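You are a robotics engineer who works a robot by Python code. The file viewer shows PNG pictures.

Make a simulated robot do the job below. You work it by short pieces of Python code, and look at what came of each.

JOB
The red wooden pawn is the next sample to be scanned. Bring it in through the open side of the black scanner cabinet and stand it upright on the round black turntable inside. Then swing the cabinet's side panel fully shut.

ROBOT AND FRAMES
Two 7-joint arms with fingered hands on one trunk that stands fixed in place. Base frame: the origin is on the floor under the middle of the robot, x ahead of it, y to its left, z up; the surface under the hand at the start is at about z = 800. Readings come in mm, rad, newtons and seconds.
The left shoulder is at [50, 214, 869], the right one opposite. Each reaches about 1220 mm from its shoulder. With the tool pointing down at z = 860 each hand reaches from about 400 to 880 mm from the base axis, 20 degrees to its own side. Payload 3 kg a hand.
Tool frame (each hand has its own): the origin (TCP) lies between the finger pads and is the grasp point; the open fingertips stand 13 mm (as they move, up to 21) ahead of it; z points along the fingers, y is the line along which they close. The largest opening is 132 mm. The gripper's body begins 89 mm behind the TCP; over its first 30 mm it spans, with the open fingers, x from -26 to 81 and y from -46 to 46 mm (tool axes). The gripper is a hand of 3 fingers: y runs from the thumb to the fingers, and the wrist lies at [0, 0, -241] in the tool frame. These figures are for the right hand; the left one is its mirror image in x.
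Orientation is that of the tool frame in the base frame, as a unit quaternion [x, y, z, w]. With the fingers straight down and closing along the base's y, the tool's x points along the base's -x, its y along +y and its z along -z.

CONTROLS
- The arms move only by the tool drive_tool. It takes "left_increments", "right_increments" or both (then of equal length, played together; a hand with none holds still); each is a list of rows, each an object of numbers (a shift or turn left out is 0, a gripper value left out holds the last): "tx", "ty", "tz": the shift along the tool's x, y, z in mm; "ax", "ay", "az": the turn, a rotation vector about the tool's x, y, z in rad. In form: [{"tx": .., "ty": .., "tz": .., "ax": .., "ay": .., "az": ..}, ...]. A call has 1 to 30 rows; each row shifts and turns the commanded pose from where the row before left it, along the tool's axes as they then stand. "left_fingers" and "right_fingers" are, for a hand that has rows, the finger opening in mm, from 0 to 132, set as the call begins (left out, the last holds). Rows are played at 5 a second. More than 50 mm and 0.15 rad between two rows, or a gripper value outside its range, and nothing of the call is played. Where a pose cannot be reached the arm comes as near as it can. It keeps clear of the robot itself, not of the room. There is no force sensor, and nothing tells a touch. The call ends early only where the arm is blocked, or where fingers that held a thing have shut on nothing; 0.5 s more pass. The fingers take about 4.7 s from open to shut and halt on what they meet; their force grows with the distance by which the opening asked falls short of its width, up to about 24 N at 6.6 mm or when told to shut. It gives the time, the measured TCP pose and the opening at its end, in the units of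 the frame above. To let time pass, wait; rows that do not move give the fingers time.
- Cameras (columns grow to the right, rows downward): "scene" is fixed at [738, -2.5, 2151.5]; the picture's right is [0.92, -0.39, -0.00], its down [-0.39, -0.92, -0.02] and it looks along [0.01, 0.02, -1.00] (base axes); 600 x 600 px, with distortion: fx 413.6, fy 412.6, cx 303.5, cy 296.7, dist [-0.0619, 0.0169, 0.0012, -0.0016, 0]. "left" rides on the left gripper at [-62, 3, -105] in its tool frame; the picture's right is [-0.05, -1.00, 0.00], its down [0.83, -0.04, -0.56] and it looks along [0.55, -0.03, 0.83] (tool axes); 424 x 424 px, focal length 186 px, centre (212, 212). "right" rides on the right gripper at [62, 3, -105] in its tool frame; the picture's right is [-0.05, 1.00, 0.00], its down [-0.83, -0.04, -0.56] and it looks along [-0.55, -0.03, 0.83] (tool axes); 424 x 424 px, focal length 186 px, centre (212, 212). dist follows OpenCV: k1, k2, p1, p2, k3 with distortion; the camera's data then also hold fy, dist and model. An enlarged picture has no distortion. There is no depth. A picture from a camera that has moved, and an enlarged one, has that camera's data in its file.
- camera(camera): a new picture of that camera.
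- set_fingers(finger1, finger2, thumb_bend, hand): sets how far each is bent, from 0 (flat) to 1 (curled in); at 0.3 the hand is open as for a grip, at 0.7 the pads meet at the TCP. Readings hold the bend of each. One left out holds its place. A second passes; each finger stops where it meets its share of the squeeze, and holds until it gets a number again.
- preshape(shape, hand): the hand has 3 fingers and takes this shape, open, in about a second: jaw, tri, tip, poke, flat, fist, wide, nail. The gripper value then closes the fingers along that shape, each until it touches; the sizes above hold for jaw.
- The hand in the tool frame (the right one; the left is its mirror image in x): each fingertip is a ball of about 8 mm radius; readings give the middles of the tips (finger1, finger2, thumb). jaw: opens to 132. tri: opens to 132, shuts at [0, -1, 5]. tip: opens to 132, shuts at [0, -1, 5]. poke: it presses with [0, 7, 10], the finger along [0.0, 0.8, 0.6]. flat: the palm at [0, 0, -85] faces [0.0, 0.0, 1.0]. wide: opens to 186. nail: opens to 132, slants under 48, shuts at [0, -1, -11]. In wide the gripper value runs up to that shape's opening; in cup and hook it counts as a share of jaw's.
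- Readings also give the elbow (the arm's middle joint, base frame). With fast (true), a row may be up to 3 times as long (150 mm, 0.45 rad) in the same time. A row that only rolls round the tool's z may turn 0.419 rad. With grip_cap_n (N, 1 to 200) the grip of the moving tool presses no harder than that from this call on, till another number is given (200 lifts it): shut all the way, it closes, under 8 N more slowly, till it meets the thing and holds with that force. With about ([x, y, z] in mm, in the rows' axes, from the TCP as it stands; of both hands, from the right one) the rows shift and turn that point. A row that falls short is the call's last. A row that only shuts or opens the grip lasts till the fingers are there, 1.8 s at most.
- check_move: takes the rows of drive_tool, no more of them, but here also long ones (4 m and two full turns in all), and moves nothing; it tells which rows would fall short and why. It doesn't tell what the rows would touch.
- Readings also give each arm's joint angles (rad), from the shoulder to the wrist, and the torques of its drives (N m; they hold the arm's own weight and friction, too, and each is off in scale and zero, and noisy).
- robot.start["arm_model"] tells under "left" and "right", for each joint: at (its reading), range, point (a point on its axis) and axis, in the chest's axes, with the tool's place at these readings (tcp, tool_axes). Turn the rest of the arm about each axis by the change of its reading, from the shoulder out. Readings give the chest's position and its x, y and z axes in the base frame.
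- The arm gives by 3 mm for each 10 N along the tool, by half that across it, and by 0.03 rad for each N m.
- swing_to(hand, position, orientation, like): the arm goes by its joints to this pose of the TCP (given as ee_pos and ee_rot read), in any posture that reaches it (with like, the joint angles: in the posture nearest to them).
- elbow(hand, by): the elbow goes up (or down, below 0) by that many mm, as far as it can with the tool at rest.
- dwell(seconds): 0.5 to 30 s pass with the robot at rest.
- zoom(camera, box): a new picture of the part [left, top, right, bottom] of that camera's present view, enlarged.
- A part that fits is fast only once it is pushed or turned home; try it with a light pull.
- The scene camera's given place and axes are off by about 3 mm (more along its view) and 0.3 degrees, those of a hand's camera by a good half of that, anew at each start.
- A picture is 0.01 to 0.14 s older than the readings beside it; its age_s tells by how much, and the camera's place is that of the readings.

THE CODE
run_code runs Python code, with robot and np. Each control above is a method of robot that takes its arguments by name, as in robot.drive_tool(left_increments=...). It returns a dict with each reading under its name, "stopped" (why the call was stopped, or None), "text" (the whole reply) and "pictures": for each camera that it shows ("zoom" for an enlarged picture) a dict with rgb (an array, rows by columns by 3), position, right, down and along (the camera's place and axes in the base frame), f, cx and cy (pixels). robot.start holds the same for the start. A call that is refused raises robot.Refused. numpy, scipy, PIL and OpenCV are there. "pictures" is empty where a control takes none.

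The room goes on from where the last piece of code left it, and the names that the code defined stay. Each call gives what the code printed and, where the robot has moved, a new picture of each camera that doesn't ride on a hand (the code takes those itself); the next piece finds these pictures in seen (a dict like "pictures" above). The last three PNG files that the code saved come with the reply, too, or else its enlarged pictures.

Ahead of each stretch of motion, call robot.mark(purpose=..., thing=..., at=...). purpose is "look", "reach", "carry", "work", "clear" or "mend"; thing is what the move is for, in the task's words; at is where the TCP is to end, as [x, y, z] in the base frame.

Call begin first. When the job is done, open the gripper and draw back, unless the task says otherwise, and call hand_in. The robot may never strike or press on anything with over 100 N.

Request:
begin()

```text
The code runs in /workdir/runs/start0.
time: 0.0
left_ee_pos: [398.5, 175.6, 1252.1]
left_ee_rot: [0.001, 1.0, -0.001, 0.0]
left_opening: 131.8
left_shape: jaw
left_bend: [0.3, 0.3, 0.3]
left_fingertips: [[-11.8, 73.5, 4.9], [12.0, 73.5, 4.9], [-0.3, -74.8, 3.8]]
left_joint angles: [-0.098, -0.017, -0.005, 0.307, 0.012, 0.654, 1.672]
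left_joint torques: [-0.46, -6.47, -0.9, -4.39, 0.1, 0.02, -0.2]
left_elbow: [151.4, 202.0, 1516.6]
right_ee_pos: [471.4, -249.4, 1197.8]
right_ee_rot: [0.0, 1.0, 0.0, 0.0]
right_opening: 132.1
right_shape: jaw
right_bend: [0.3, 0.3, 0.3]
right_fingertips: [[11.6, 72.9, 5.2], [-11.4, 74.1, 5.6], [0.5, -75.5, 3.3]]
right_joint angles: [0.129, 0.03, -0.026, 0.312, 0.052, 0.599, -1.682]
right_joint torques: [-0.36, -9.29, 0.2, -6.36, 0.11, -0.02, 0.07]
right_elbow: [225.1, -219.7, 1497.3]
chest position: [-0.2, 0.0, 954.8]
chest axes: [[1.0, 0.0, 0.0], [0.0, 1.0, 0.0], [0.0, 0.0, 1.0]]
at 0 s; pictures: scene
```

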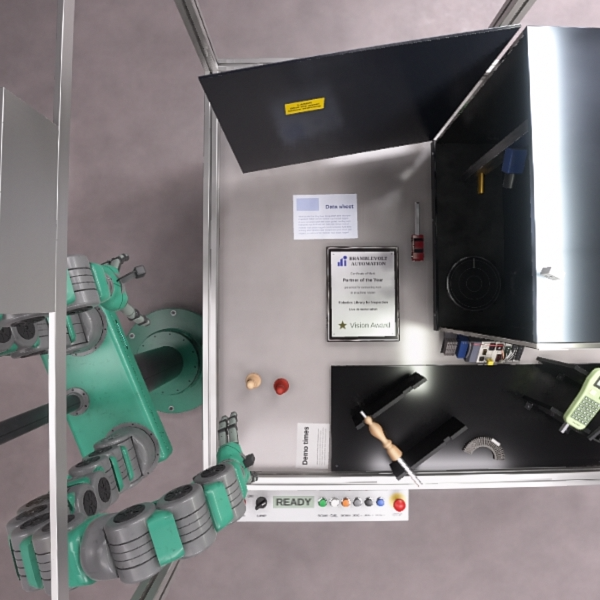

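```python
from PIL import Image
print(robot.start.keys())
print(robot.start['arm_model'])
p=robot.start['pictures']['scene']
print({k:v for k,v in p.items() if k!='rgb'})
def save(p,name): Image.fromarray(p['rgb']).save(name)
z=robot.zoom(camera='scene',box=[180,0,600,420]); save(z['pictures']['zoom'],'z1.png'); print(z['text']); print({k:v for k,v in z['pictures']['zoom'].items() if k!='rgb'}, z['pictures']['zoom']['rgb'].shape)
z=robot.zoom(camera='scene',box=[220,330,330,440]); save(z['pictures']['zoom'],'z2.png')
z=robot.zoom(camera='scene',box=[400,150,600,350]); save(z['pictures']['zoom'],'z3.png')
```

```text
dict_keys(['stopped', 'text', 'time', 'left_ee_pos', 'left_ee_rot', 'left_opening', 'left_shape', 'left_bend', 'left_fingertips', 'left_joint angles', 'left_joint torques', 'left_elbow', 'right_ee_pos', 'right_ee_rot', 'right_opening', 'right_shape', 'right_bend', 'right_fingertips', 'right_joint angles', 'right_joint torques', 'right_elbow', 'chest position', 'chest axes', 'pictures', 'arm_model'])
{'left': {'at': [-0.09739, -0.01728, -0.00524, 0.30718, 0.01134, 0.65502, 1.67203], 'range': [[-2.46091, 2.46091], [-0.41888, 0.64577], [-0.62832, 0.62832], [-0.29671, 0.64577], [-2.86234, 2.86234], [-0.68068, 0.68068], [-3.00197, 3.00197]], 'point': [[50.0, 213.7, -85.0], [46.1, 214.1, 151.5], [38.3, 214.5, 302.8], [151.0, 200.8, 564.7], [220.6, 193.8, 593.8], [399.4, 175.6, 539.3], [399.4, 175.6, 479.3]], 'axis': [[0.0, 0.0, 1.0], [0.2916, 2.9858, 0.0], [-1.9879, 0.1941, -0.1034], [0.3866, 3.9811, 0.0416], [-0.9186, 0.0932, -0.384], [0.303, 2.9847, -0.0003], [0.0, 0.0001, 1.0]], 'slides': [False, False, False, False, False, False, False], 'tcp': [399.4, 175.6, 298.0], 'tool_axes': [[-1.0, -0.0001, 0.0], [-0.0001, 1.0, -0.0001], [0.0, -0.0001, -1.0]]}, 'right':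 {'at': [0.12828, 0.03019, -0.02548, 0.31329, 0.05219, 0.59917, -1.68267], 'range': [[-2.46091, 2.46091], [-0.41888, 0.64577], [-0.62832, 0.62832], [-0.29671, 0.64577], [-2.86234, 2.86234], [-0.68068, 0.68068], [-3.00197, 3.00197]], 'point': [[50.0, -213.8, -85.0], [56.8, -214.6, 151.3], [70.6, -214.5, 302.2], [222.3, -221.0, 543.1], [295.7, -229.2, 560.2], [471.7, -249.0, 484.8], [471.7, -249.0, 424.8]], 'axis': [[0.0, 0.0, -1.0], [0.3839, 2.9753, 0.0], [1.9754, -0.2549, -0.1807], [0.4929, 3.9643, -0.2031], [0.9683, -0.1089, 0.225], [0.3352, 2.9812, -0.0001], [0.0, 0.0, -1.0]], 'slides': [False, False, False, False, False, False, False], 'tcp': [471.7, -249.0, 243.4], 'tool_axes': [[-1.0, 0.0001, 0.0], [0.0001, 1.0, 0.0], [0.0, 0.0, -1.0]]}}
{'position': array([ 738. ,   -2.5, 2151.5]), 'right': array([ 0.9209, -0.3897, -0.0017]), 'down': array([-0.3897, -0.9207, -0.0198]), 'along': array([ 0.0062,  0.0189, -0.9998]), 'f': 413.6, 'cx': 303.5, 'cy': 296.7, 'fy': 412.6, 'dist': array([-0.0619,  0.0169,  0.0012, -0.0016,  0.    ]), 'model': 'radial', 'age_s': 0.02}
1.36 times; it has an f, cx and cy of its own
{'position': array([ 738. ,   -2.5, 2151.5]), 'right': array([ 0.9209, -0.3897, -0.0017]), 'down': array([-0.3897, -0.9207, -0.0198]), 'along': array([ 0.0062,  0.0189, -0.9998]), 'f': 560.9, 'cx': 173.4, 'cy': 426.7, 'age_s': 0.02} (600, 600, 3)
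at 0 s; pictures: z1.png, z2.png, z3.png
```

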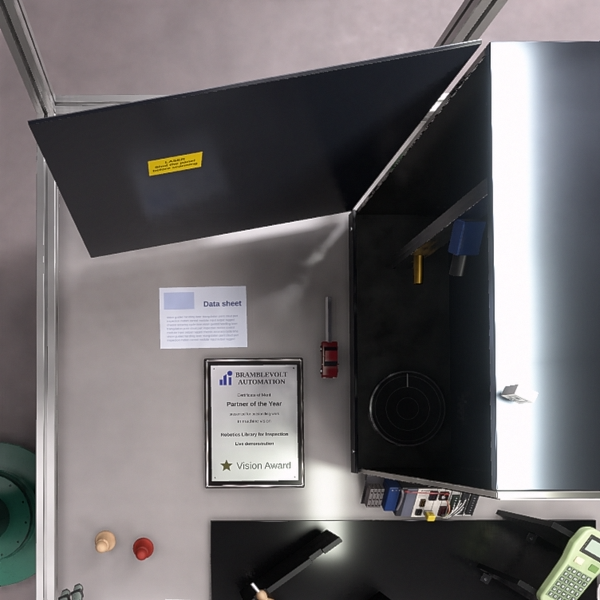

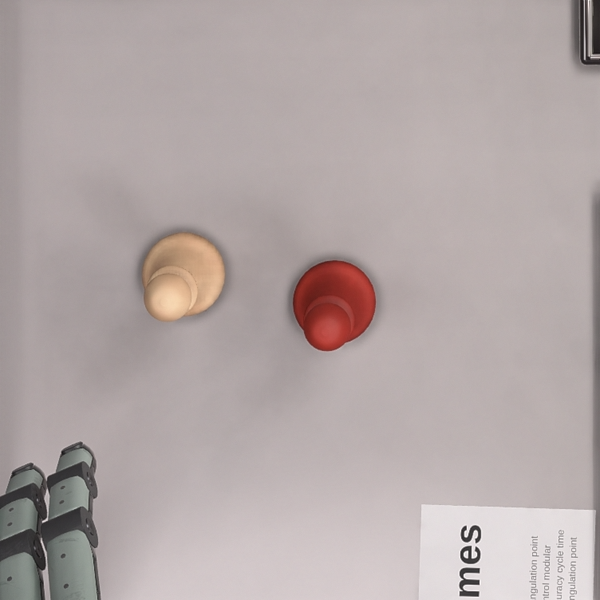

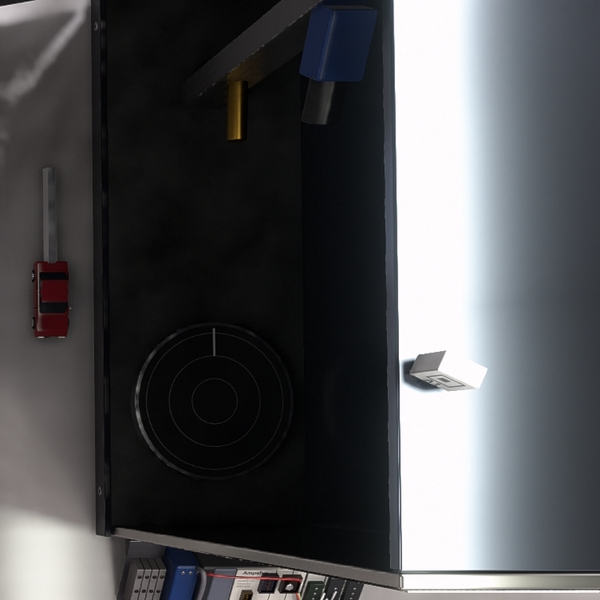

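```python
L0=robot.camera(camera='left')['pictures']['left']; R0=robot.camera(camera='right')['pictures']['right']
for n,p in (('L0',L0),('R0',R0)):
    Image.fromarray(p['rgb']).resize((848,848),Image.LANCZOS).save(n+'.png'); print({k:v for k,v in p.items() if k!='rgb'})
S0=robot.start['pictures']['scene']
Image.fromarray(S0['rgb']).resize((1200,1200),Image.LANCZOS).save('S0.png')
```

```text
{'position': array([ 461.5,  177.8, 1356.9]), 'right': array([ 5.040e-02, -9.987e-01,  8.000e-04]), 'down': array([-0.8308, -0.0415,  0.5549]), 'along': array([-0.5542, -0.0286, -0.832 ]), 'f': 185.5, 'cx': 212.0, 'cy': 212.0, 'age_s': 0.027}
{'position': array([ 409.6, -245.6, 1302.5]), 'right': array([ 5.150e-02,  9.986e-01, -5.000e-04]), 'down': array([ 0.8313, -0.0425,  0.5542]), 'along': array([ 0.5534, -0.029 , -0.8323]), 'f': 185.5, 'cx': 212.0, 'cy': 212.0, 'age_s': 0.034}
at 0 s; pictures: L0.png, R0.png, S0.png
```

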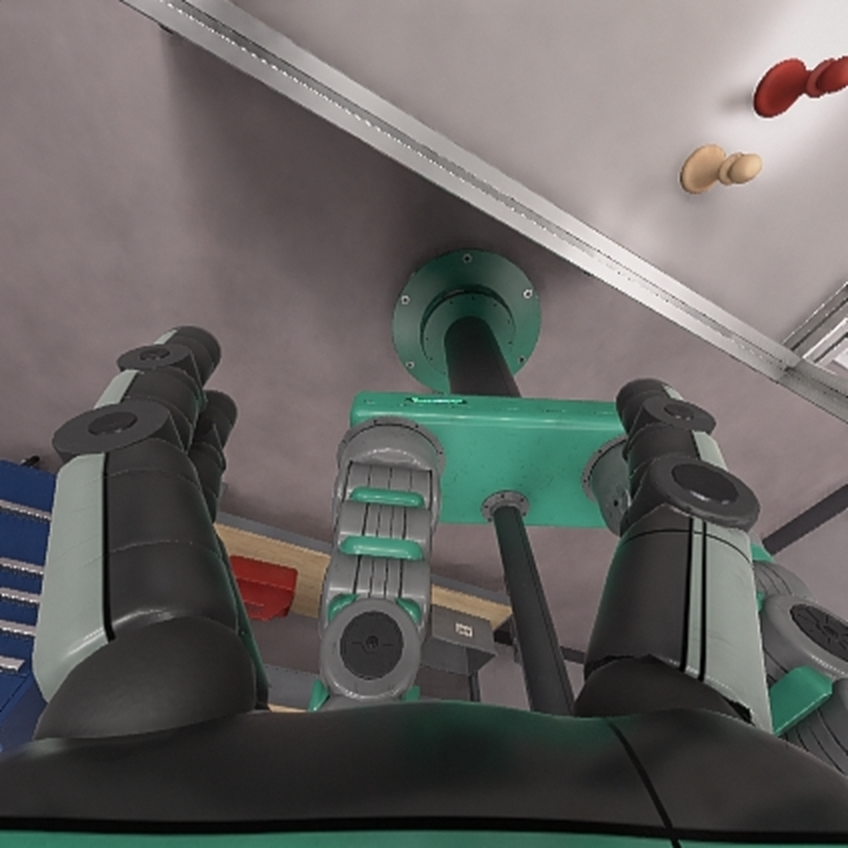

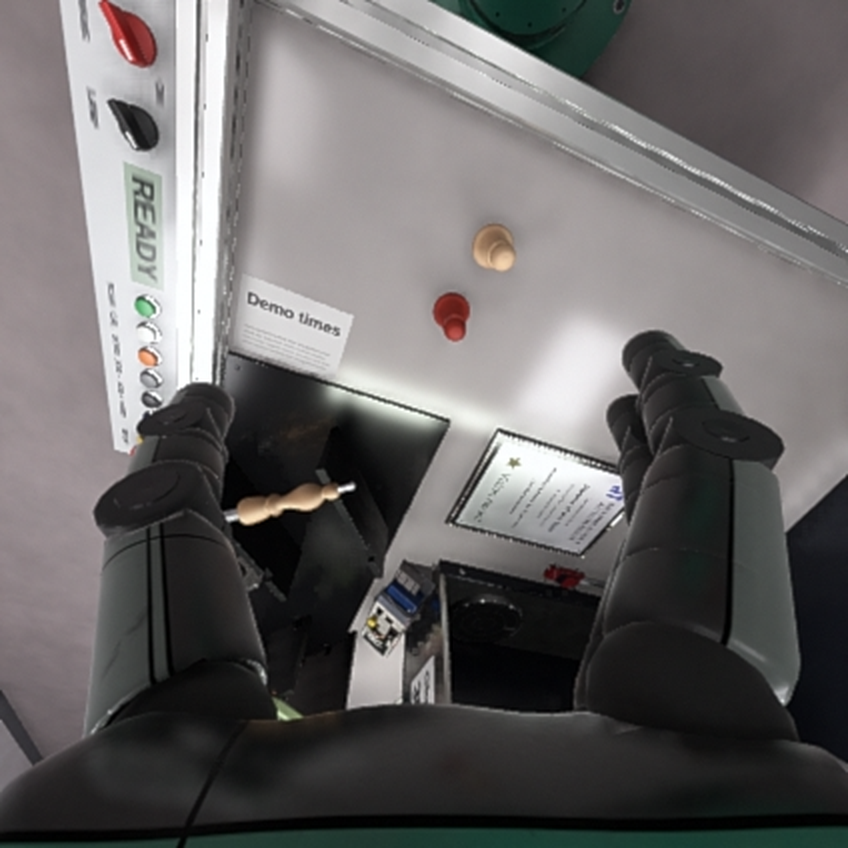

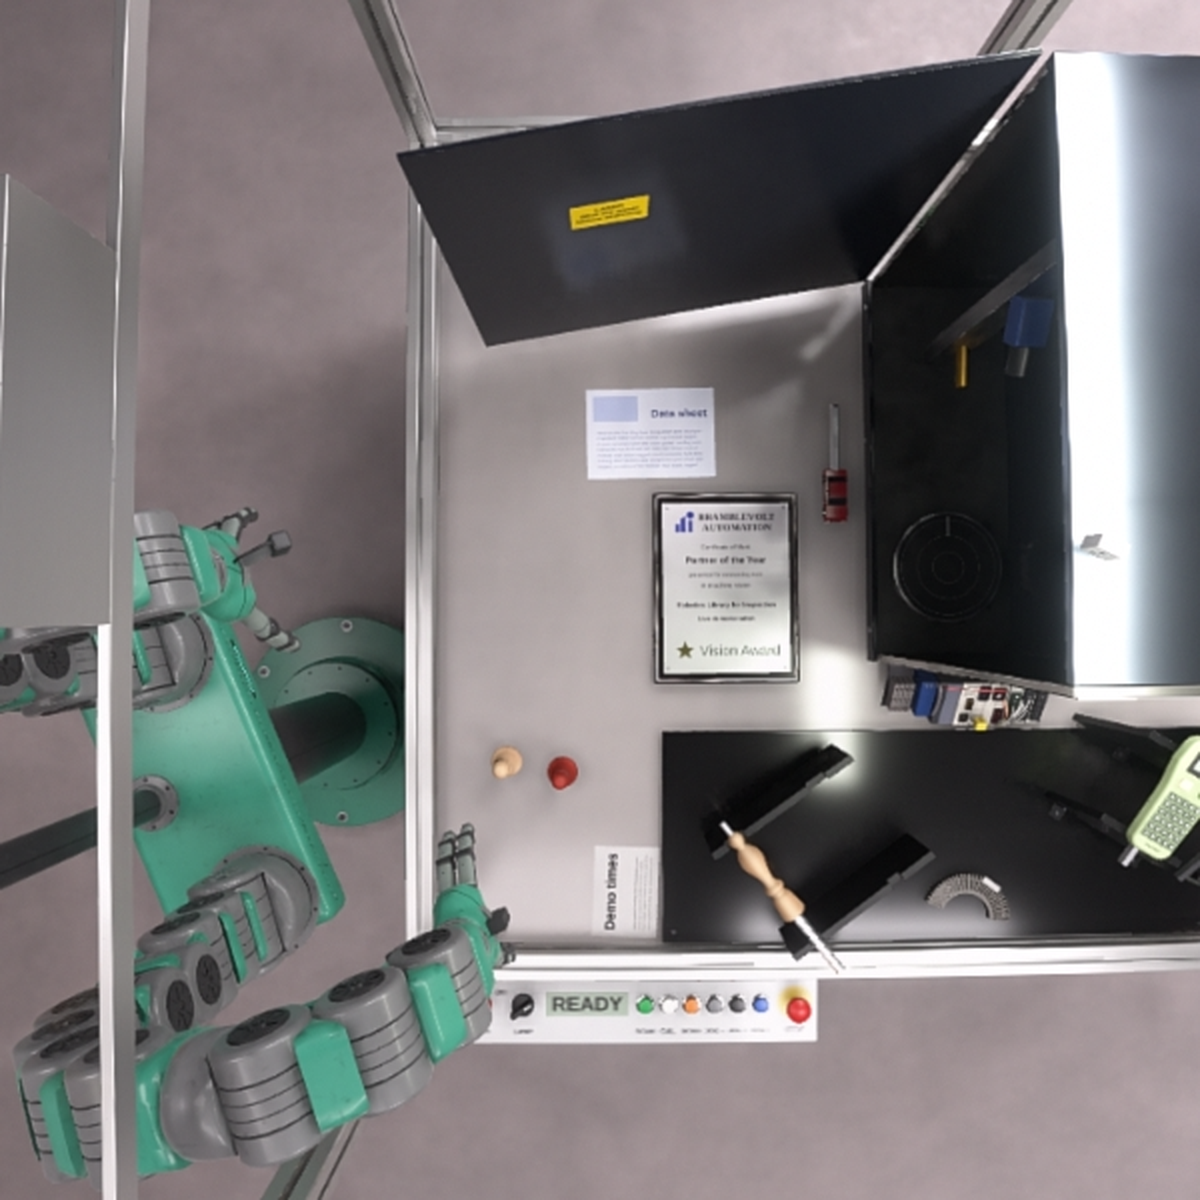

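```python
import cv2
from scipy.spatial.transform import Rotation as Rot
np.set_printoptions(precision=3,suppress=True)
def ray(p,u,v):
    if 'dist' in p and p['dist'] is not None:
        K=np.array([[p['f'],0,p['cx']],[0,p.get('fy',p['f']),p['cy']],[0,0,1]])
        x,y=cv2.undistortPointsIter(np.array([[[u,v]]],float),K,np.array(p['dist']),None,None,(3,50,1e-9))[0,0] if hasattr(cv2,'undistortPointsIter') else cv2.undistortPoints(np.array([[[u,v]]],float),K,np.array(p['dist']))[0,0]
    else:
        x=(u-p['cx'])/p['f']; y=(v-p['cy'])/p['f']
    d=x*np.array(p['right'])+y*np.array(p['down'])+np.array(p['along'])
    return np.array(p['position'],float),d/np.linalg.norm(d)
def atz(p,u,v,z):
    o,d=ray(p,u,v); return o+d*(z-o[2])/d[2]
def tri(*rays):
    A=np.zeros((3,3));b=np.zeros(3)
    for o,d in rays:
        M=np.eye(3)-np.outer(d,d);A+=M;b+=M@o
    X=np.linalg.solve(A,b)
    return X,[float(np.linalg.norm(np.cross(X-o,d))) for o,d in rays]
def proj(p,X):
    X=np.array(X,float)-p['position']; x=X@p['right']/(X@p['along']); y=X@p['down']/(X@p['along'])
    if 'dist' in p:
        k1,k2,p1,p2,k3=p['dist']; r2=x*x+y*y; s=1+k1*r2+k2*r2*r2
        x,y=x*s+2*p1*x*y+p2*(r2+2*x*x), y*s+p1*(r2+2*y*y)+2*p2*x*y
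    return np.array([p['cx']+p['f']*x,p['cy']+p.get('fy',p['f'])*y])
def Z(cam,box,name=None,gamma=1.0,scale=1):
    p=robot.zoom(camera=cam,box=box)['pictures']['zoom']
    if name:
        a=(255*(p['rgb']/255.)**gamma).astype(np.uint8)
        im=Image.fromarray(a)
        if scale!=1: im=im.resize((int(im.width*scale),int(im.height*scale)),Image.LANCZOS)
        im.save(name)
    return p
zr1=Z('right',[195,100,275,180],'a.png',scale=2)
zl1=Z('left',[324,10,424,110],'b.png',scale=2)
zr2=Z('right',[190,250,310,370],'c.png',gamma=0.55,scale=2)
print(zr1['rgb'].shape)
```

```text
(424, 424, 3)
at 0 s; pictures: a.png, b.png, c.png
```

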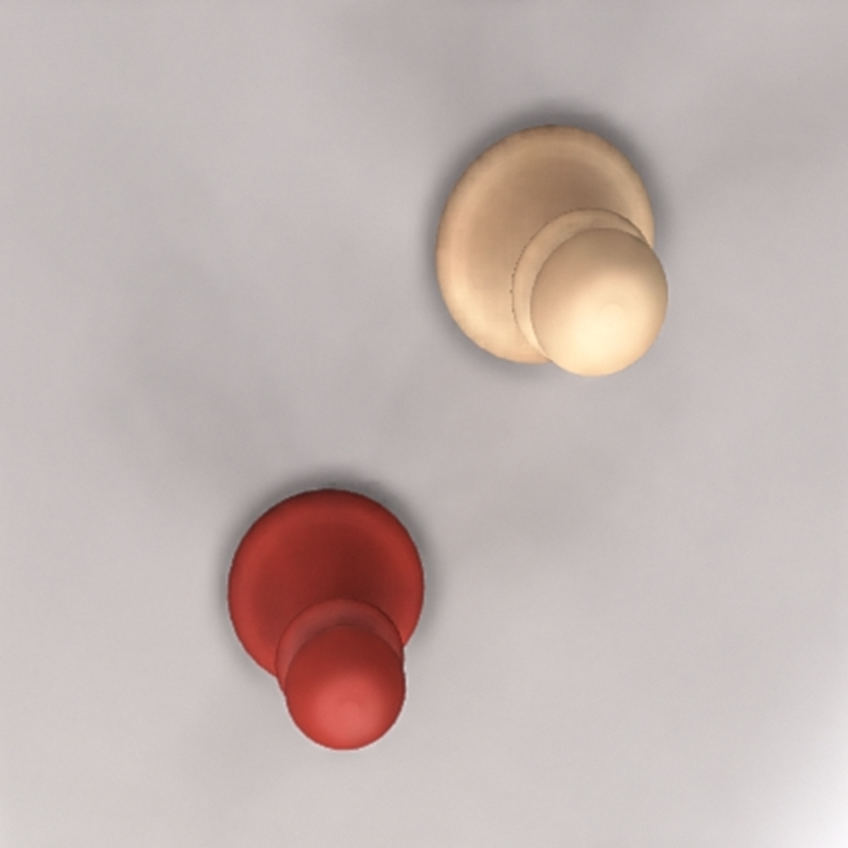

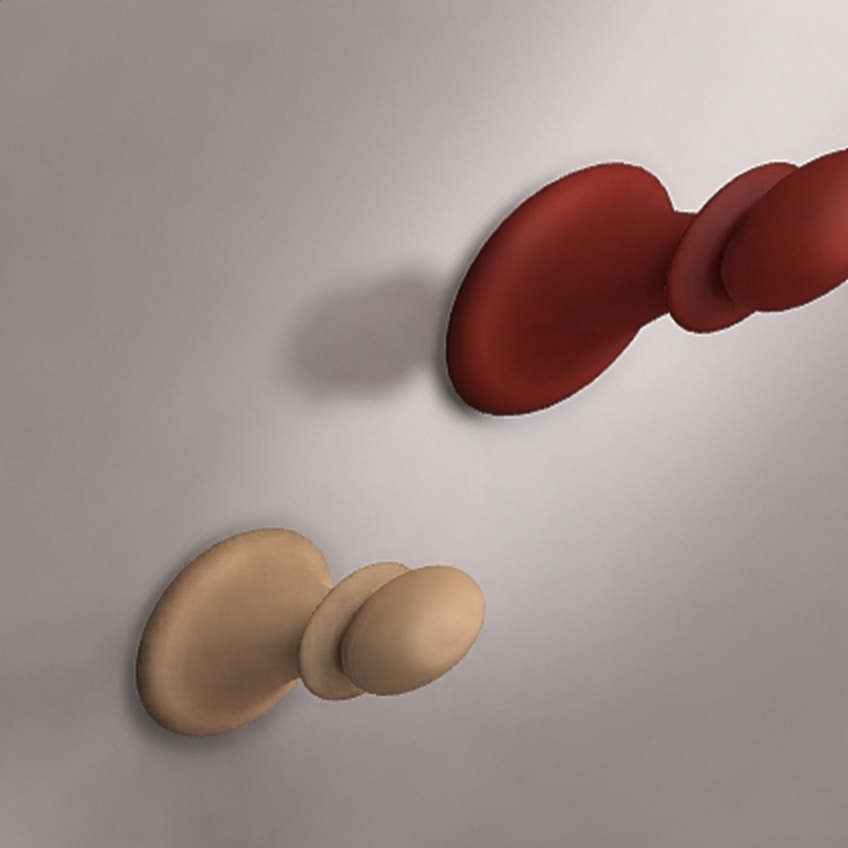

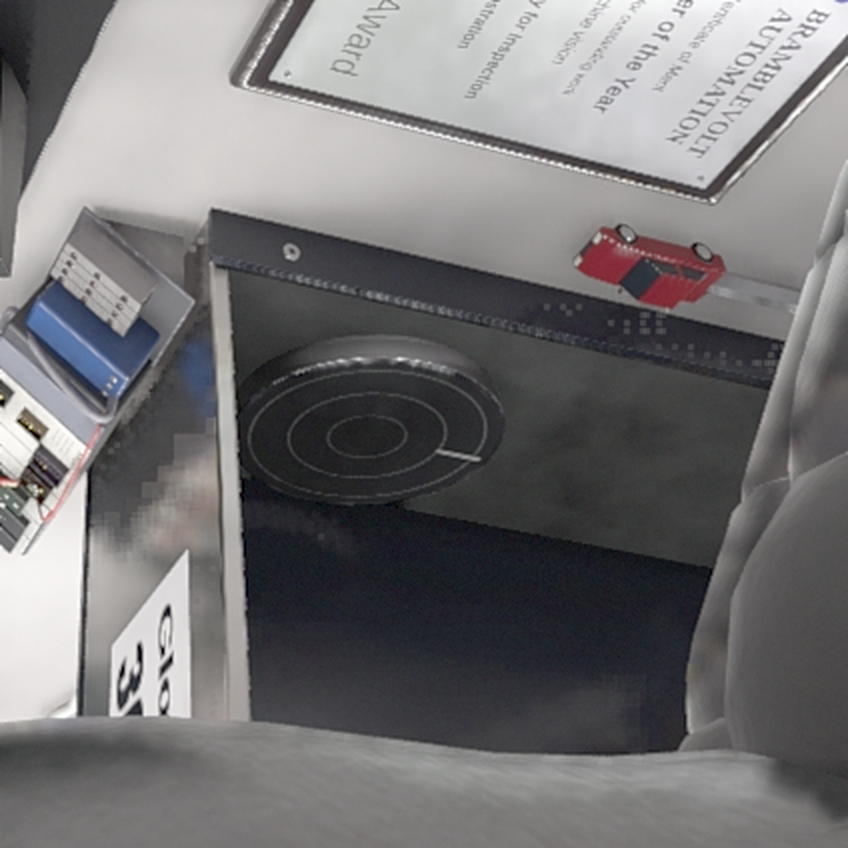

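```python
zs1=Z('scene',[220,335,320,435],'a.png',scale=1.5)
zs2=Z('scene',[420,240,520,340],'b.png',gamma=0.5,scale=1.5)
zs3=Z('scene',[410,10,570,170],'c.png',gamma=0.5,scale=1.5)
```

```text
at 0 s; pictures: a.png, b.png, c.png
```

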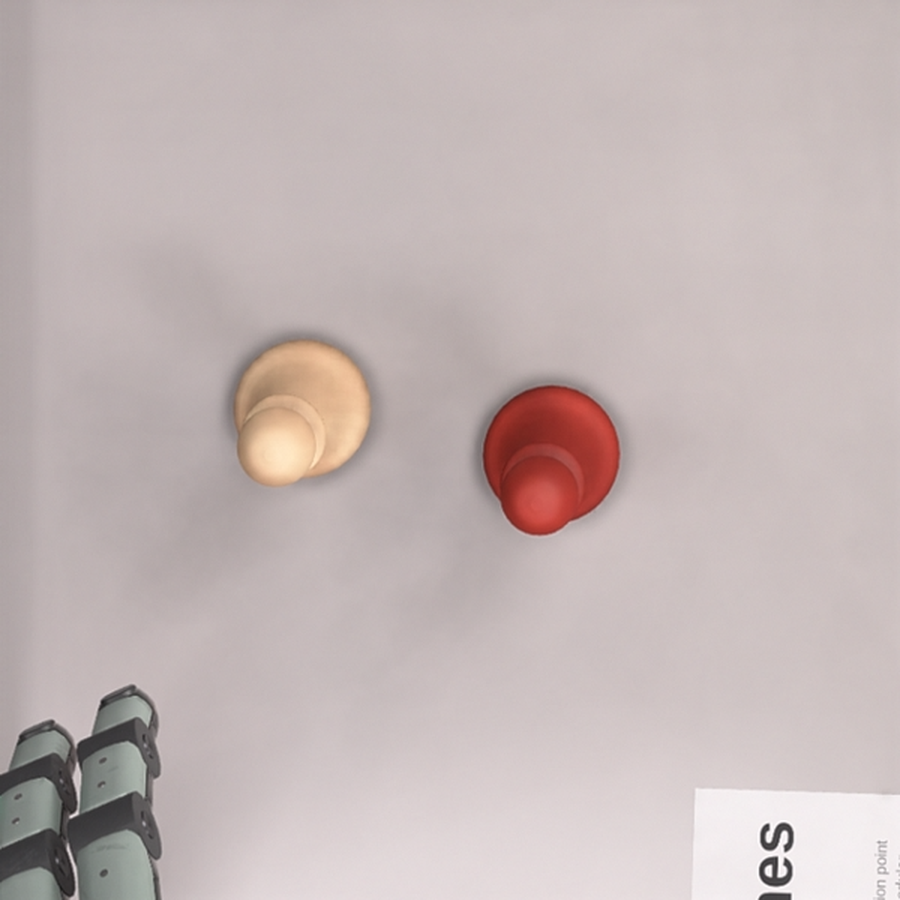

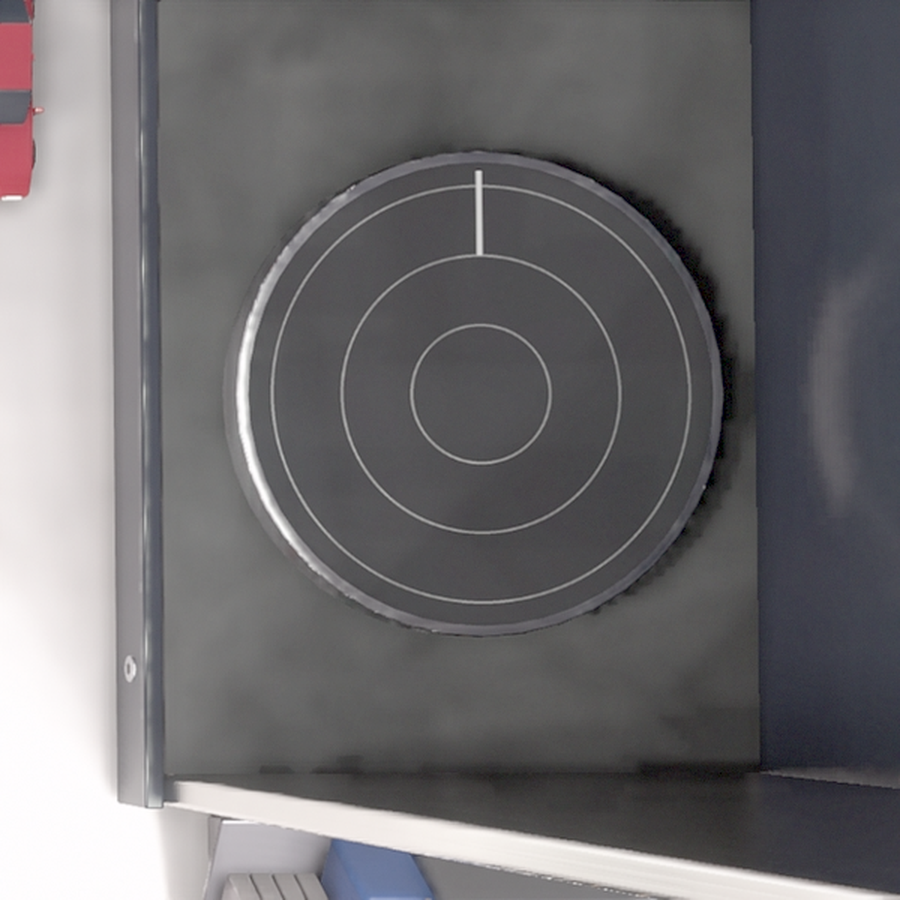

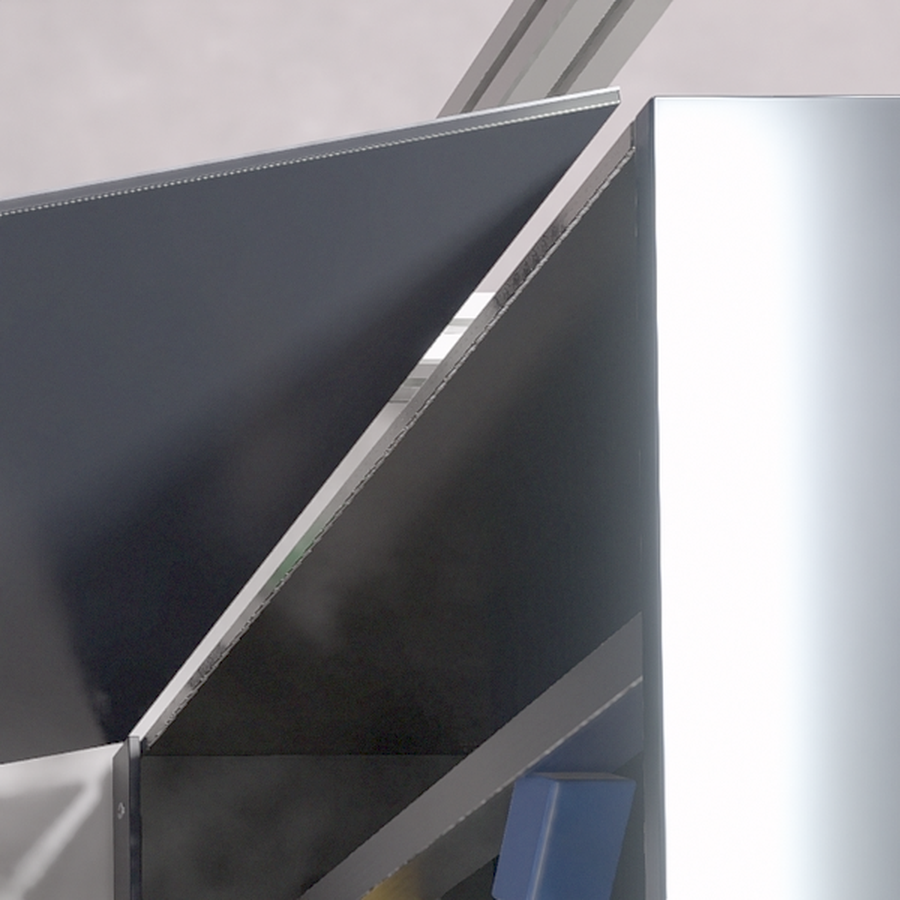

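```python
def rs(p,u,v,s): return ray(p,(u+0.5)/s-0.5,(v+0.5)/s-0.5)
print('red base',tri(rs(zs1,551.5,453.5,1.5),rs(zr1,326,588,2),rs(zl1,562,290,2)))
print('red head',tri(rs(zs1,540,495.5,1.5),rs(zr1,345,688,2)))
print('tan base',tri(rs(zs1,302.5,408.5,1.5),rs(zr1,546,244,2),rs(zl1,234,632,2)))
print('tan head',tri(rs(zs1,276,446,1.5),rs(zr1,600,302,2),rs(zl1,414,630,2)))
print('tan top',tri(rs(zs1,271,453,1.5),rs(zr1,609,313,2),rs(zl1,448,636,2)))
print('tt centre',tri(rs(zs2,481,394,1.5),rs(zr2,367,436,2)))
print('tt mark in',tri(rs(zs2,479.5,255,1.5),rs(zr2,437,452,2)))
print('tt mark out',tri(rs(zs2,478.5,171,1.5),rs(zr2,481,460,2)))
print('screw',tri(rs(zs2,130,668,1.5),rs(zr2,291,252,2)))
print('sill bottom corner',tri(rs(zs2,118,802,1.5),rs(zr2,211,208,2)))
print('sill top corner',tri(rs(zs2,147,807,1.5),rs(zr2,210,258,2)))
zs4=Z('scene',[180,50,310,180],'a.png',gamma=0.6,scale=1.5)
zs5=Z('scene',[500,290,600,390],'b.png',gamma=0.6,scale=1.5)
zs6=Z('scene',[425,100,555,230],'c.png',gamma=0.5,scale=1.5)
```

```text
red base (array([ 564.174, -217.3  ,  799.998]), [2.161023083392142, 2.2505663787608876, 1.6065986034289206])
red head (array([ 565.061, -217.144,  866.828]), [0.8529162249532898, 0.852916224953043])
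tan base (array([ 486.645, -165.752,  800.598]), [2.0869789283321736, 2.3784308927035935, 0.9472220633680877])
tan head (array([ 486.556, -165.72 ,  873.544]), [2.1582796025499, 1.813682197784165, 1.1445302113636646])
tan top (array([ 486.026, -165.968,  885.67 ]), [2.5678072902632905, 1.3046394285097478, 1.7446132746974299])
tt centre (array([1263.832, -151.984,  849.162]), [1.2827822766343517, 1.2827822766343382])
tt mark in (array([1282.988, -105.593,  850.519]), [1.6120453954401472, 1.6120453954402802])
tt mark out (array([1294.52 ,  -76.736,  850.689]), [0.9220948465293656, 0.9220948465293037])
screw (array([1117.066, -198.816,  814.459]), [1.3822165019218542, 1.3822165019218455])
sill bottom corner (array([1098.285, -246.247,  795.307]), [1.3742813239139453, 1.374281323913992])
sill top corner (array([1098.558, -247.044,  829.246]), [2.3883638423018225, 2.3883638423017852])
at 0 s; pictures: a.png, b.png, c.png
```

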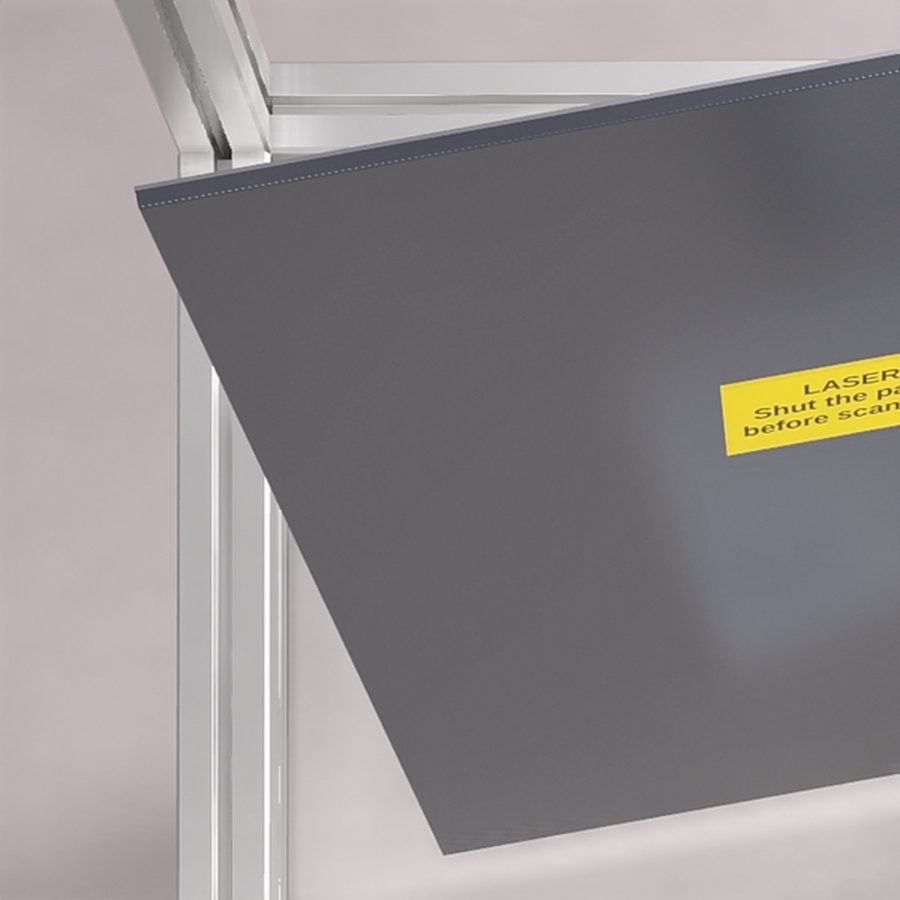

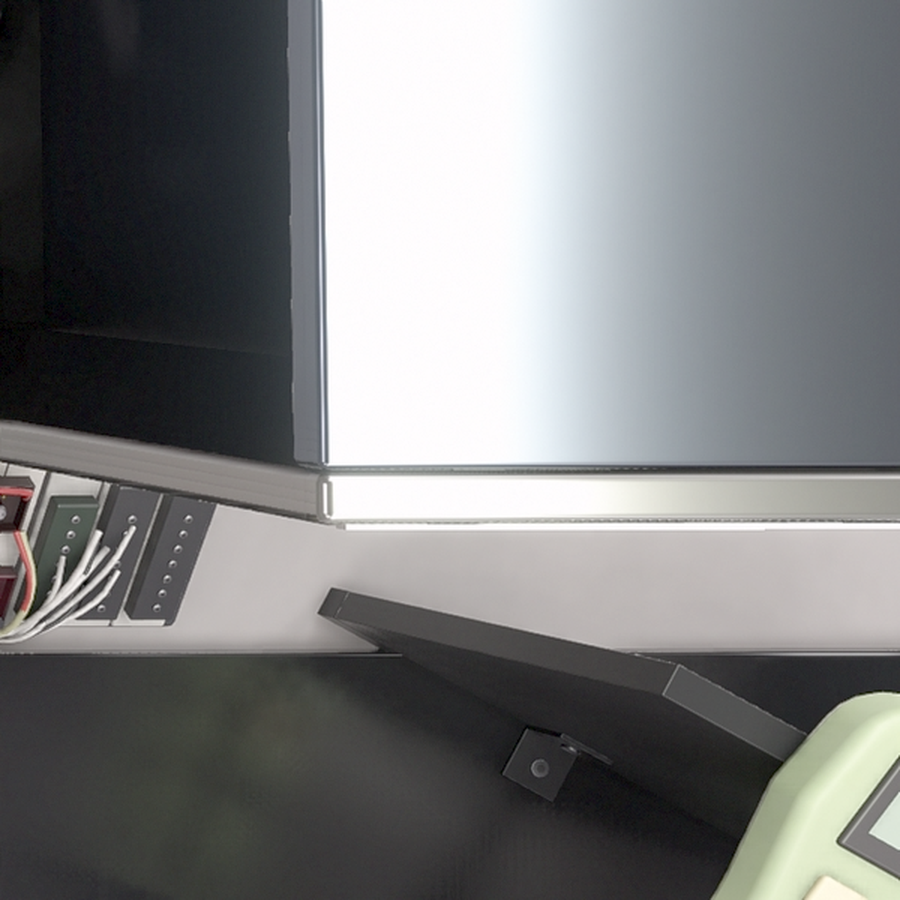

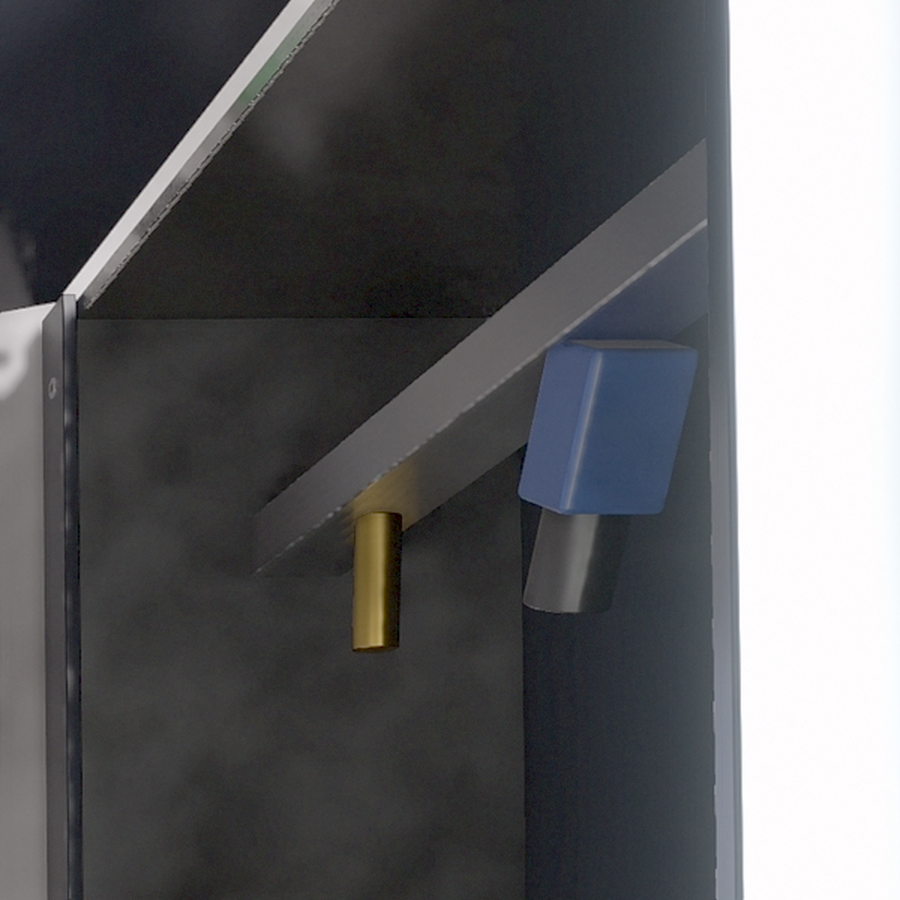

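```python
def az(p,u,v,s,z):
    o,d=rs(p,u,v,s); return o+d*(z-o[2])/d[2]
A=az(zs2,118,802,1.5,798); B=az(zs6,42,323,1.5,798); print(A,B,np.linalg.norm(B-A))
ev=(B-A)/np.linalg.norm(B-A); eu=np.array([ev[1],-ev[0],0]); print(eu,ev,np.degrees(np.arctan2(eu[1],eu[0])))
O=np.array([A[0],A[1],0])
def T(X): X=np.array(X)-O; return np.array([X@eu,X@ev,X[2]])
def Tb(u,v,z): return O+u*eu+v*ev+np.array([0,0,z])
print('tt',T([1263.8,-152,849]),'pawn',T([564,-217,800]),'tan',T([486.6,-165.7,800]),'Rsh',T([50,-214,869]),'Lsh',T([50,214,869]))
for z in (1350,1380,1400,1420):
    print(z,'roof R',T(az(zs5,328,465,1.5,z)),'roof L',T(az(zs3,652,97,1.5,z)),'panel hinge top',T(az(zs3,619,88,1.5,z)),'panel free top',T(az(zs4,134,187,1.5,z)))
for z in (800,820,830,840,850):
    print(z,'panel free bottom',T(az(zs4,443,855,1.5,z)),'hinge bottom',T(az(zs3,128,741,1.5,z)),'sill top L',T(az(zs6,63,295,1.5,z)),T(az(zs6,76,295,1.5,z)),'back corner',T(az(zs2,760,772,1.5,z)),'front corner',T(az(zs2,175,775,1.5,z)))
print('tt edge',T(az(zs2,722,394,1.5,849)),T(az(zs2,481,635,1.5,849)))
print('pawn dia',np.linalg.norm(az(zs1,484,453,1.5,803)-az(zs1,619,453,1.5,803)),'head',np.linalg.norm(az(zs1,501,495,1.5,870)-az(zs1,579,495,1.5,870)), np.linalg.norm(az(zr1,286,690,2,870)-az(zr1,405,690,2,870)),'collar',np.linalg.norm(az(zr1,275,665,2,855)-az(zr1,404,665,2,855)))
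for n,(u,v) in dict(car=(834,495),spindle1=(722,822),spindle2=(843,970),plate=(664,732),tableNL=(437,135),tableNR=(437,940),post=(425,135)).items():
    print(n,T(az(S0,u,v,2,800)),az(S0,u,v,2,800))
```

```text
[1097.281 -244.388  798.   ] [1338.236  330.309  798.   ] 623.1656344730937
[ 0.922 -0.387  0.   ] [ 0.387  0.922 -0.   ] -22.74701832081184
tt [117.845 149.589 849.   ] pawn [-502.392 -180.942  800.   ] tan [-593.608 -163.56   800.   ] Rsh [-977.574 -376.921  869.   ] Lsh [-1143.066    17.79    869.   ]
1350 roof R [  34.87     8.895 1350.   ] roof L [  33.976  655.895 1350.   ] panel hinge top [  21.502  659.419 1350.   ] panel free top [-635.677  543.356 1350.   ]
1380 roof R [  17.662   11.712 1380.   ] roof L [  16.801  634.495 1380.   ] panel hinge top [   4.795  637.887 1380.   ] panel free top [-627.786  526.168 1380.   ]
1400 roof R [   6.19    13.589 1400.   ] roof L [   5.352  620.228 1400.   ] panel hinge top [  -6.343  623.532 1400.   ] panel free top [-622.526  514.709 1400.   ]
1420 roof R [  -5.281   15.467 1420.   ] roof L [  -6.098  605.962 1420.   ] panel hinge top [ -17.482  609.177 1420.   ] panel free top [-617.265  503.251 1420.   ]
800 panel free bottom [-625.687  521.221  800.   ] hinge bottom [  9.393 633.867 800.   ] sill top L [ 10.161 636.647 800.   ] [ 16.755 636.62  800.   ] back corner [240.632  10.61  800.   ] front corner [ 20.886  10.191 800.   ]
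820 panel free bottom [-622.715  514.753  820.   ] hinge bottom [  2.967 625.732 820.   ] sill top L [  3.723 628.471 820.   ] [ 10.22  628.445 820.   ] back corner [230.784  11.698 820.   ] front corner [ 14.29   11.286 820.   ]
830 panel free bottom [-621.229  511.519  830.   ] hinge bottom [ -0.247 621.665 830.   ] sill top L [  0.504 624.383 830.   ] [  6.952 624.357 830.   ] back corner [225.86   12.242 830.   ] front corner [ 10.991  11.833 830.   ]
840 panel free bottom [-619.743  508.285  840.   ] hinge bottom [ -3.46  617.597 840.   ] sill top L [ -2.714 620.295 840.   ] [  3.685 620.269 840.   ] back corner [220.935  12.786 840.   ] front corner [  7.693  12.38  840.   ]
850 panel free bottom [-618.257  505.051  850.   ] hinge bottom [ -6.673 613.53  850.   ] sill top L [ -5.933 616.207 850.   ] [  0.417 616.181 850.   ] back corner [216.011  13.33  850.   ] front corner [  4.395  12.928 850.   ]
tt edge [204.525 150.347 849.   ] [116.098  63.204 849.   ]
pawn dia 49.322736162677 head 27.075869653101517 26.914427969695236 collar 29.970962541041036
car [-52.954 273.288 800.   ] [1154.115   28.12   800.   ]
spindle1 [-240.977 -263.19   800.   ] [ 773.281 -393.93   800.   ]
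spindle2 [ -40.792 -510.578  800.   ] [ 862.24 -699.48  800.  ]
plate [-335.524 -115.199  800.   ] [ 743.31  -220.892  800.   ]
tableNL [-711.56  889.66  800.  ] [785.064 851.209 800.   ]
tableNR [-707.982 -456.687  800.   ] [ 267.781 -391.803  800.   ]
post [-731.91   889.986  800.   ] [766.422 859.378 800.   ]
at 0 s; pictures: none, as the robot has not moved
```

```python
st=robot.start
def pose(r,h): return np.array(r[h+'_ee_pos'],float),Rot.from_quat(r[h+'_ee_rot']).as_matrix()
def row(p0,R0,p1,R1):
    t=R0.T@(p1-p0); a=Rot.from_matrix(R0.T@R1).as_rotvec()
    return dict(tx=float(t[0]),ty=float(t[1]),tz=float(t[2]),ax=float(a[0]),ay=float(a[1]),az=float(a[2]))
def ori(yaw,pitch,roll=0):
    # tool z heading yaw, pitch below horizontal; roll 0: tool y to the left
    y,p=np.radians([yaw,pitch]); z=np.array([np.cos(y)*np.cos(p),np.sin(y)*np.cos(p),-np.sin(p)]); yy=np.array([-np.sin(y),np.cos(y),0]); x=np.cross(yy,z)
    return np.c_[x,yy,z]@Rot.from_euler('z',roll,degrees=True).as_matrix()
pR,RR=pose(st,'right')
for tgt,pit in (([1264,-152,915],10),([1200,-155,915],10),([1130,-160,915],10),([1050,-160,915],10)):
    r=robot.check_move(right_increments=[row(pR,RR,np.array(tgt,float),ori(3,pit))])
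    print(tgt,r['text']); print()
print(r.keys())
```

```text
[1264, -152, 915] right hand would fall short: row 1 (row 1: the arm can't take that pose from this posture; short by 161.0 mm and 0.262 rad; no clear posture reaches the last pose from here)
right fingertips at the last pose, as now bent (base frame): [[1263.0, -78.0, 902.0], [1267.0, -77.0, 925.0], [1272.0, -226.0, 914.0]]

[1200, -155, 915] right hand would fall short: row 1 (row 1: the arm can't take that pose from this posture; short by 76.0 mm and 0.14 rad; no clear posture reaches the last pose from here)
right fingertips at the last pose, as now bent (base frame): [[1199.0, -81.0, 902.0], [1203.0, -80.0, 925.0], [1208.0, -229.0, 914.0]]

[1130, -160, 915] every row is in reach
right fingertips at the last pose, as now bent (base frame): [[1129.0, -86.0, 902.0], [1133.0, -85.0, 925.0], [1138.0, -234.0, 914.0]]

[1050, -160, 915] every row is in reach
right fingertips at the last pose, as now bent (base frame): [[1049.0, -86.0, 902.0], [1053.0, -85.0, 925.0], [1058.0, -234.0, 914.0]]

dict_keys(['stopped', 'text', 'every row is in reach', 'right fingertips at the last pose, as now bent (base frame)', 'pictures'])
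at 0 s; pictures: scene
```

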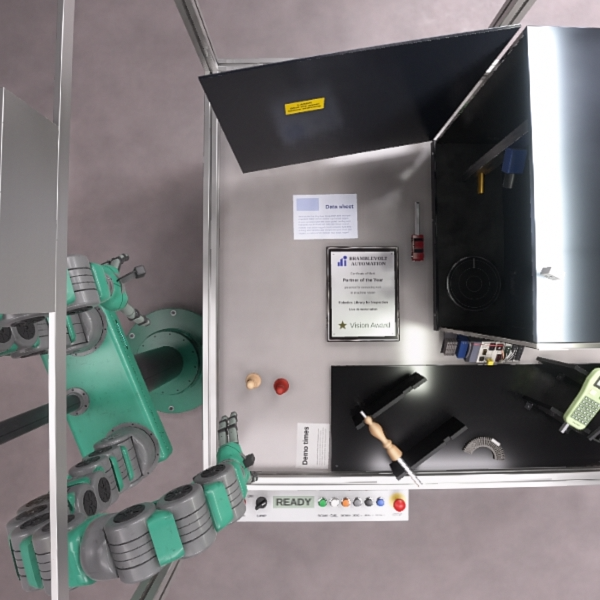

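```python
import time
from scipy.optimize import least_squares, minimize
AM=st['arm_model']; CH=np.array([0,0,954.5])
def Rx(a): c,s=np.cos(a),np.sin(a); return np.array([[1,0,0],[0,c,-s],[0,s,c]])
def Ry(a): c,s=np.cos(a),np.sin(a); return np.array([[c,0,s],[0,1,0],[-s,0,c]])
def Rz(a): c,s=np.cos(a),np.sin(a); return np.array([[c,-s,0],[s,c,0],[0,0,1]])
def fk(q,h,L=None):
    L=LL if L is None else L
    s=-1 if h=='right' else 1
    z0,d,a1,a2,a3,a4,a5=L
    p=np.array([50,213.75*s,z0]); R=Rz(s*q[0]); pts=[]
    def adv(l):
        nonlocal p; pts.append(p.copy()); p=p+R[:,2]*l
    for l in (d,d,a1): R=R@Ry(q[1]); adv(l)
    for l in (d,a2): R=R@Rx(-s*q[2]); adv(l)
    for l in (d,d,d,a3): R=R@Ry(q[3]); adv(l)
    R=R@Rz(-s*q[4]); adv(a4)
    for l in (d,d,a5): R=R@Ry(q[5]); adv(l)
    R=R@Rz(-s*q[6])@Rz(-s*np.pi/2)
    pts.append(p.copy())
    return p+CH,R,np.array(pts)+CH
def res(L):
    out=[]
    for h in ('left','right'):
        p,R,pts=fk(AM[h]['at'],h,L); P=np.array(AM[h]['point'])
        out+=list((pts[[2,4,8,9,12]]-CH-P[1:6]).ravel())+list(p-CH-AM[h]['tcp'])
    return np.array(out)
s_=least_squares(res,[0,76,76,76,76,65,241]); LL=s_.x; print(LL,np.abs(s_.fun).max())
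for h in ('left','right'): print(fk(AM[h]['at'],h)[:2])
lo,hi=np.array(AM['right']['range']).T
SH=np.array([50,-213.75,0]); TT=np.array([1263.8,-152,849]); dvec=(TT-SH)*[1,1,0]; print(np.linalg.norm(dvec)); dvec/=np.linalg.norm(dvec); yawT=np.degrees(np.arctan2(dvec[1],dvec[0])); print(yawT)
for off in ([0,0,0],[0,18,9],[0,41,13],[0,55,11.6]):
  for z in (890,915):
    def tip(x):
        q=[0,x[0],0,x[1],0,x[2],0]; p,R,_=fk(q,'right'); 
        if R[2,1]>0: R=R@Rz(np.pi)
        return p+R@np.array(off),R
    r=minimize(lambda x:-tip(x)[0][0],[0.6,-0.03,0],constraints=[dict(type='eq',fun=lambda x:tip(x)[0][2]-z)],bounds=[(lo[1],hi[1]),(lo[3],hi[3]),(lo[5],hi[5])],method='SLSQP')
    print(off,z,r.x,tip(r.x)[0]-[50,0,0],np.degrees(np.arcsin(-tip(r.x)[1][2,2])))
print(fk([0,0.6,0,0,0,0,0],'right')[1])
```

```text
[  0.064  75.734  75.771  75.857  75.799  65.523 241.344] 0.09713734423621645
(array([ 399.316,  175.574, 1252.477]), array([[ 1.,  0., -0.],
       [ 0., -1.,  0.],
       [-0., -0., -1.]]))
(array([ 471.73 , -248.993, 1197.923]), array([[-1.,  0., -0.],
       [ 0.,  1.,  0.],
       [ 0.,  0., -1.]]))
1215.369697869747
2.9123141214886195
[0, 0, 0] 890 [ 0.612 -0.047  0.011] [1089.182 -213.75   890.   ] 6.505958661372623
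[0, 0, 0] 915 [ 0.604 -0.046  0.011] [1091.645 -213.75   915.   ] 5.156050393413836
[0, 18, 9] 890 [ 0.612 -0.044 -0.013] [1098.74 -213.75  890.  ] 2.8654759848292484
[0, 18, 9] 915 [ 0.603 -0.044 -0.013] [1101.182 -213.75   915.   ] 1.5277106184152631
[0, 41, 13] 890 [ 0.611 -0.041 -0.042] [1105.004 -213.75   890.   ] -1.5913627437730844
[0, 41, 13] 915 [ 0.603 -0.041 -0.042] [1107.432 -213.75   915.   ] -2.92127698729831
[0, 55, 11.6] 890 [ 0.611 -0.039 -0.06 ] [1105.857 -213.75   890.   ] -4.319702748993421
[0, 55, 11.6] 915 [ 0.602 -0.039 -0.06 ] [1108.284 -213.75   915.   ] -5.648520415991611
[[-0.     0.227  0.974]
 [ 1.     0.     0.   ]
 [-0.     0.974 -0.227]]
at 0 s; pictures: none, as the robot has not moved
```

```python
_fk=fk
def fk(q,h,L=None):
    p,R,pts=_fk(q,h,L)
    if h=='left': R=R@Rz(np.pi)
    return p,R,pts
zl2=Z('left',[330,55,390,115],'a.png',scale=2)
zr3=Z('right',[255,260,315,320],'b.png',gamma=0.6,scale=2)
zs7=Z('scene',[375,185,465,275],'c.png',gamma=0.6,scale=1.5)
```

```text
at 0 s; pictures: a.png, b.png, c.png
```

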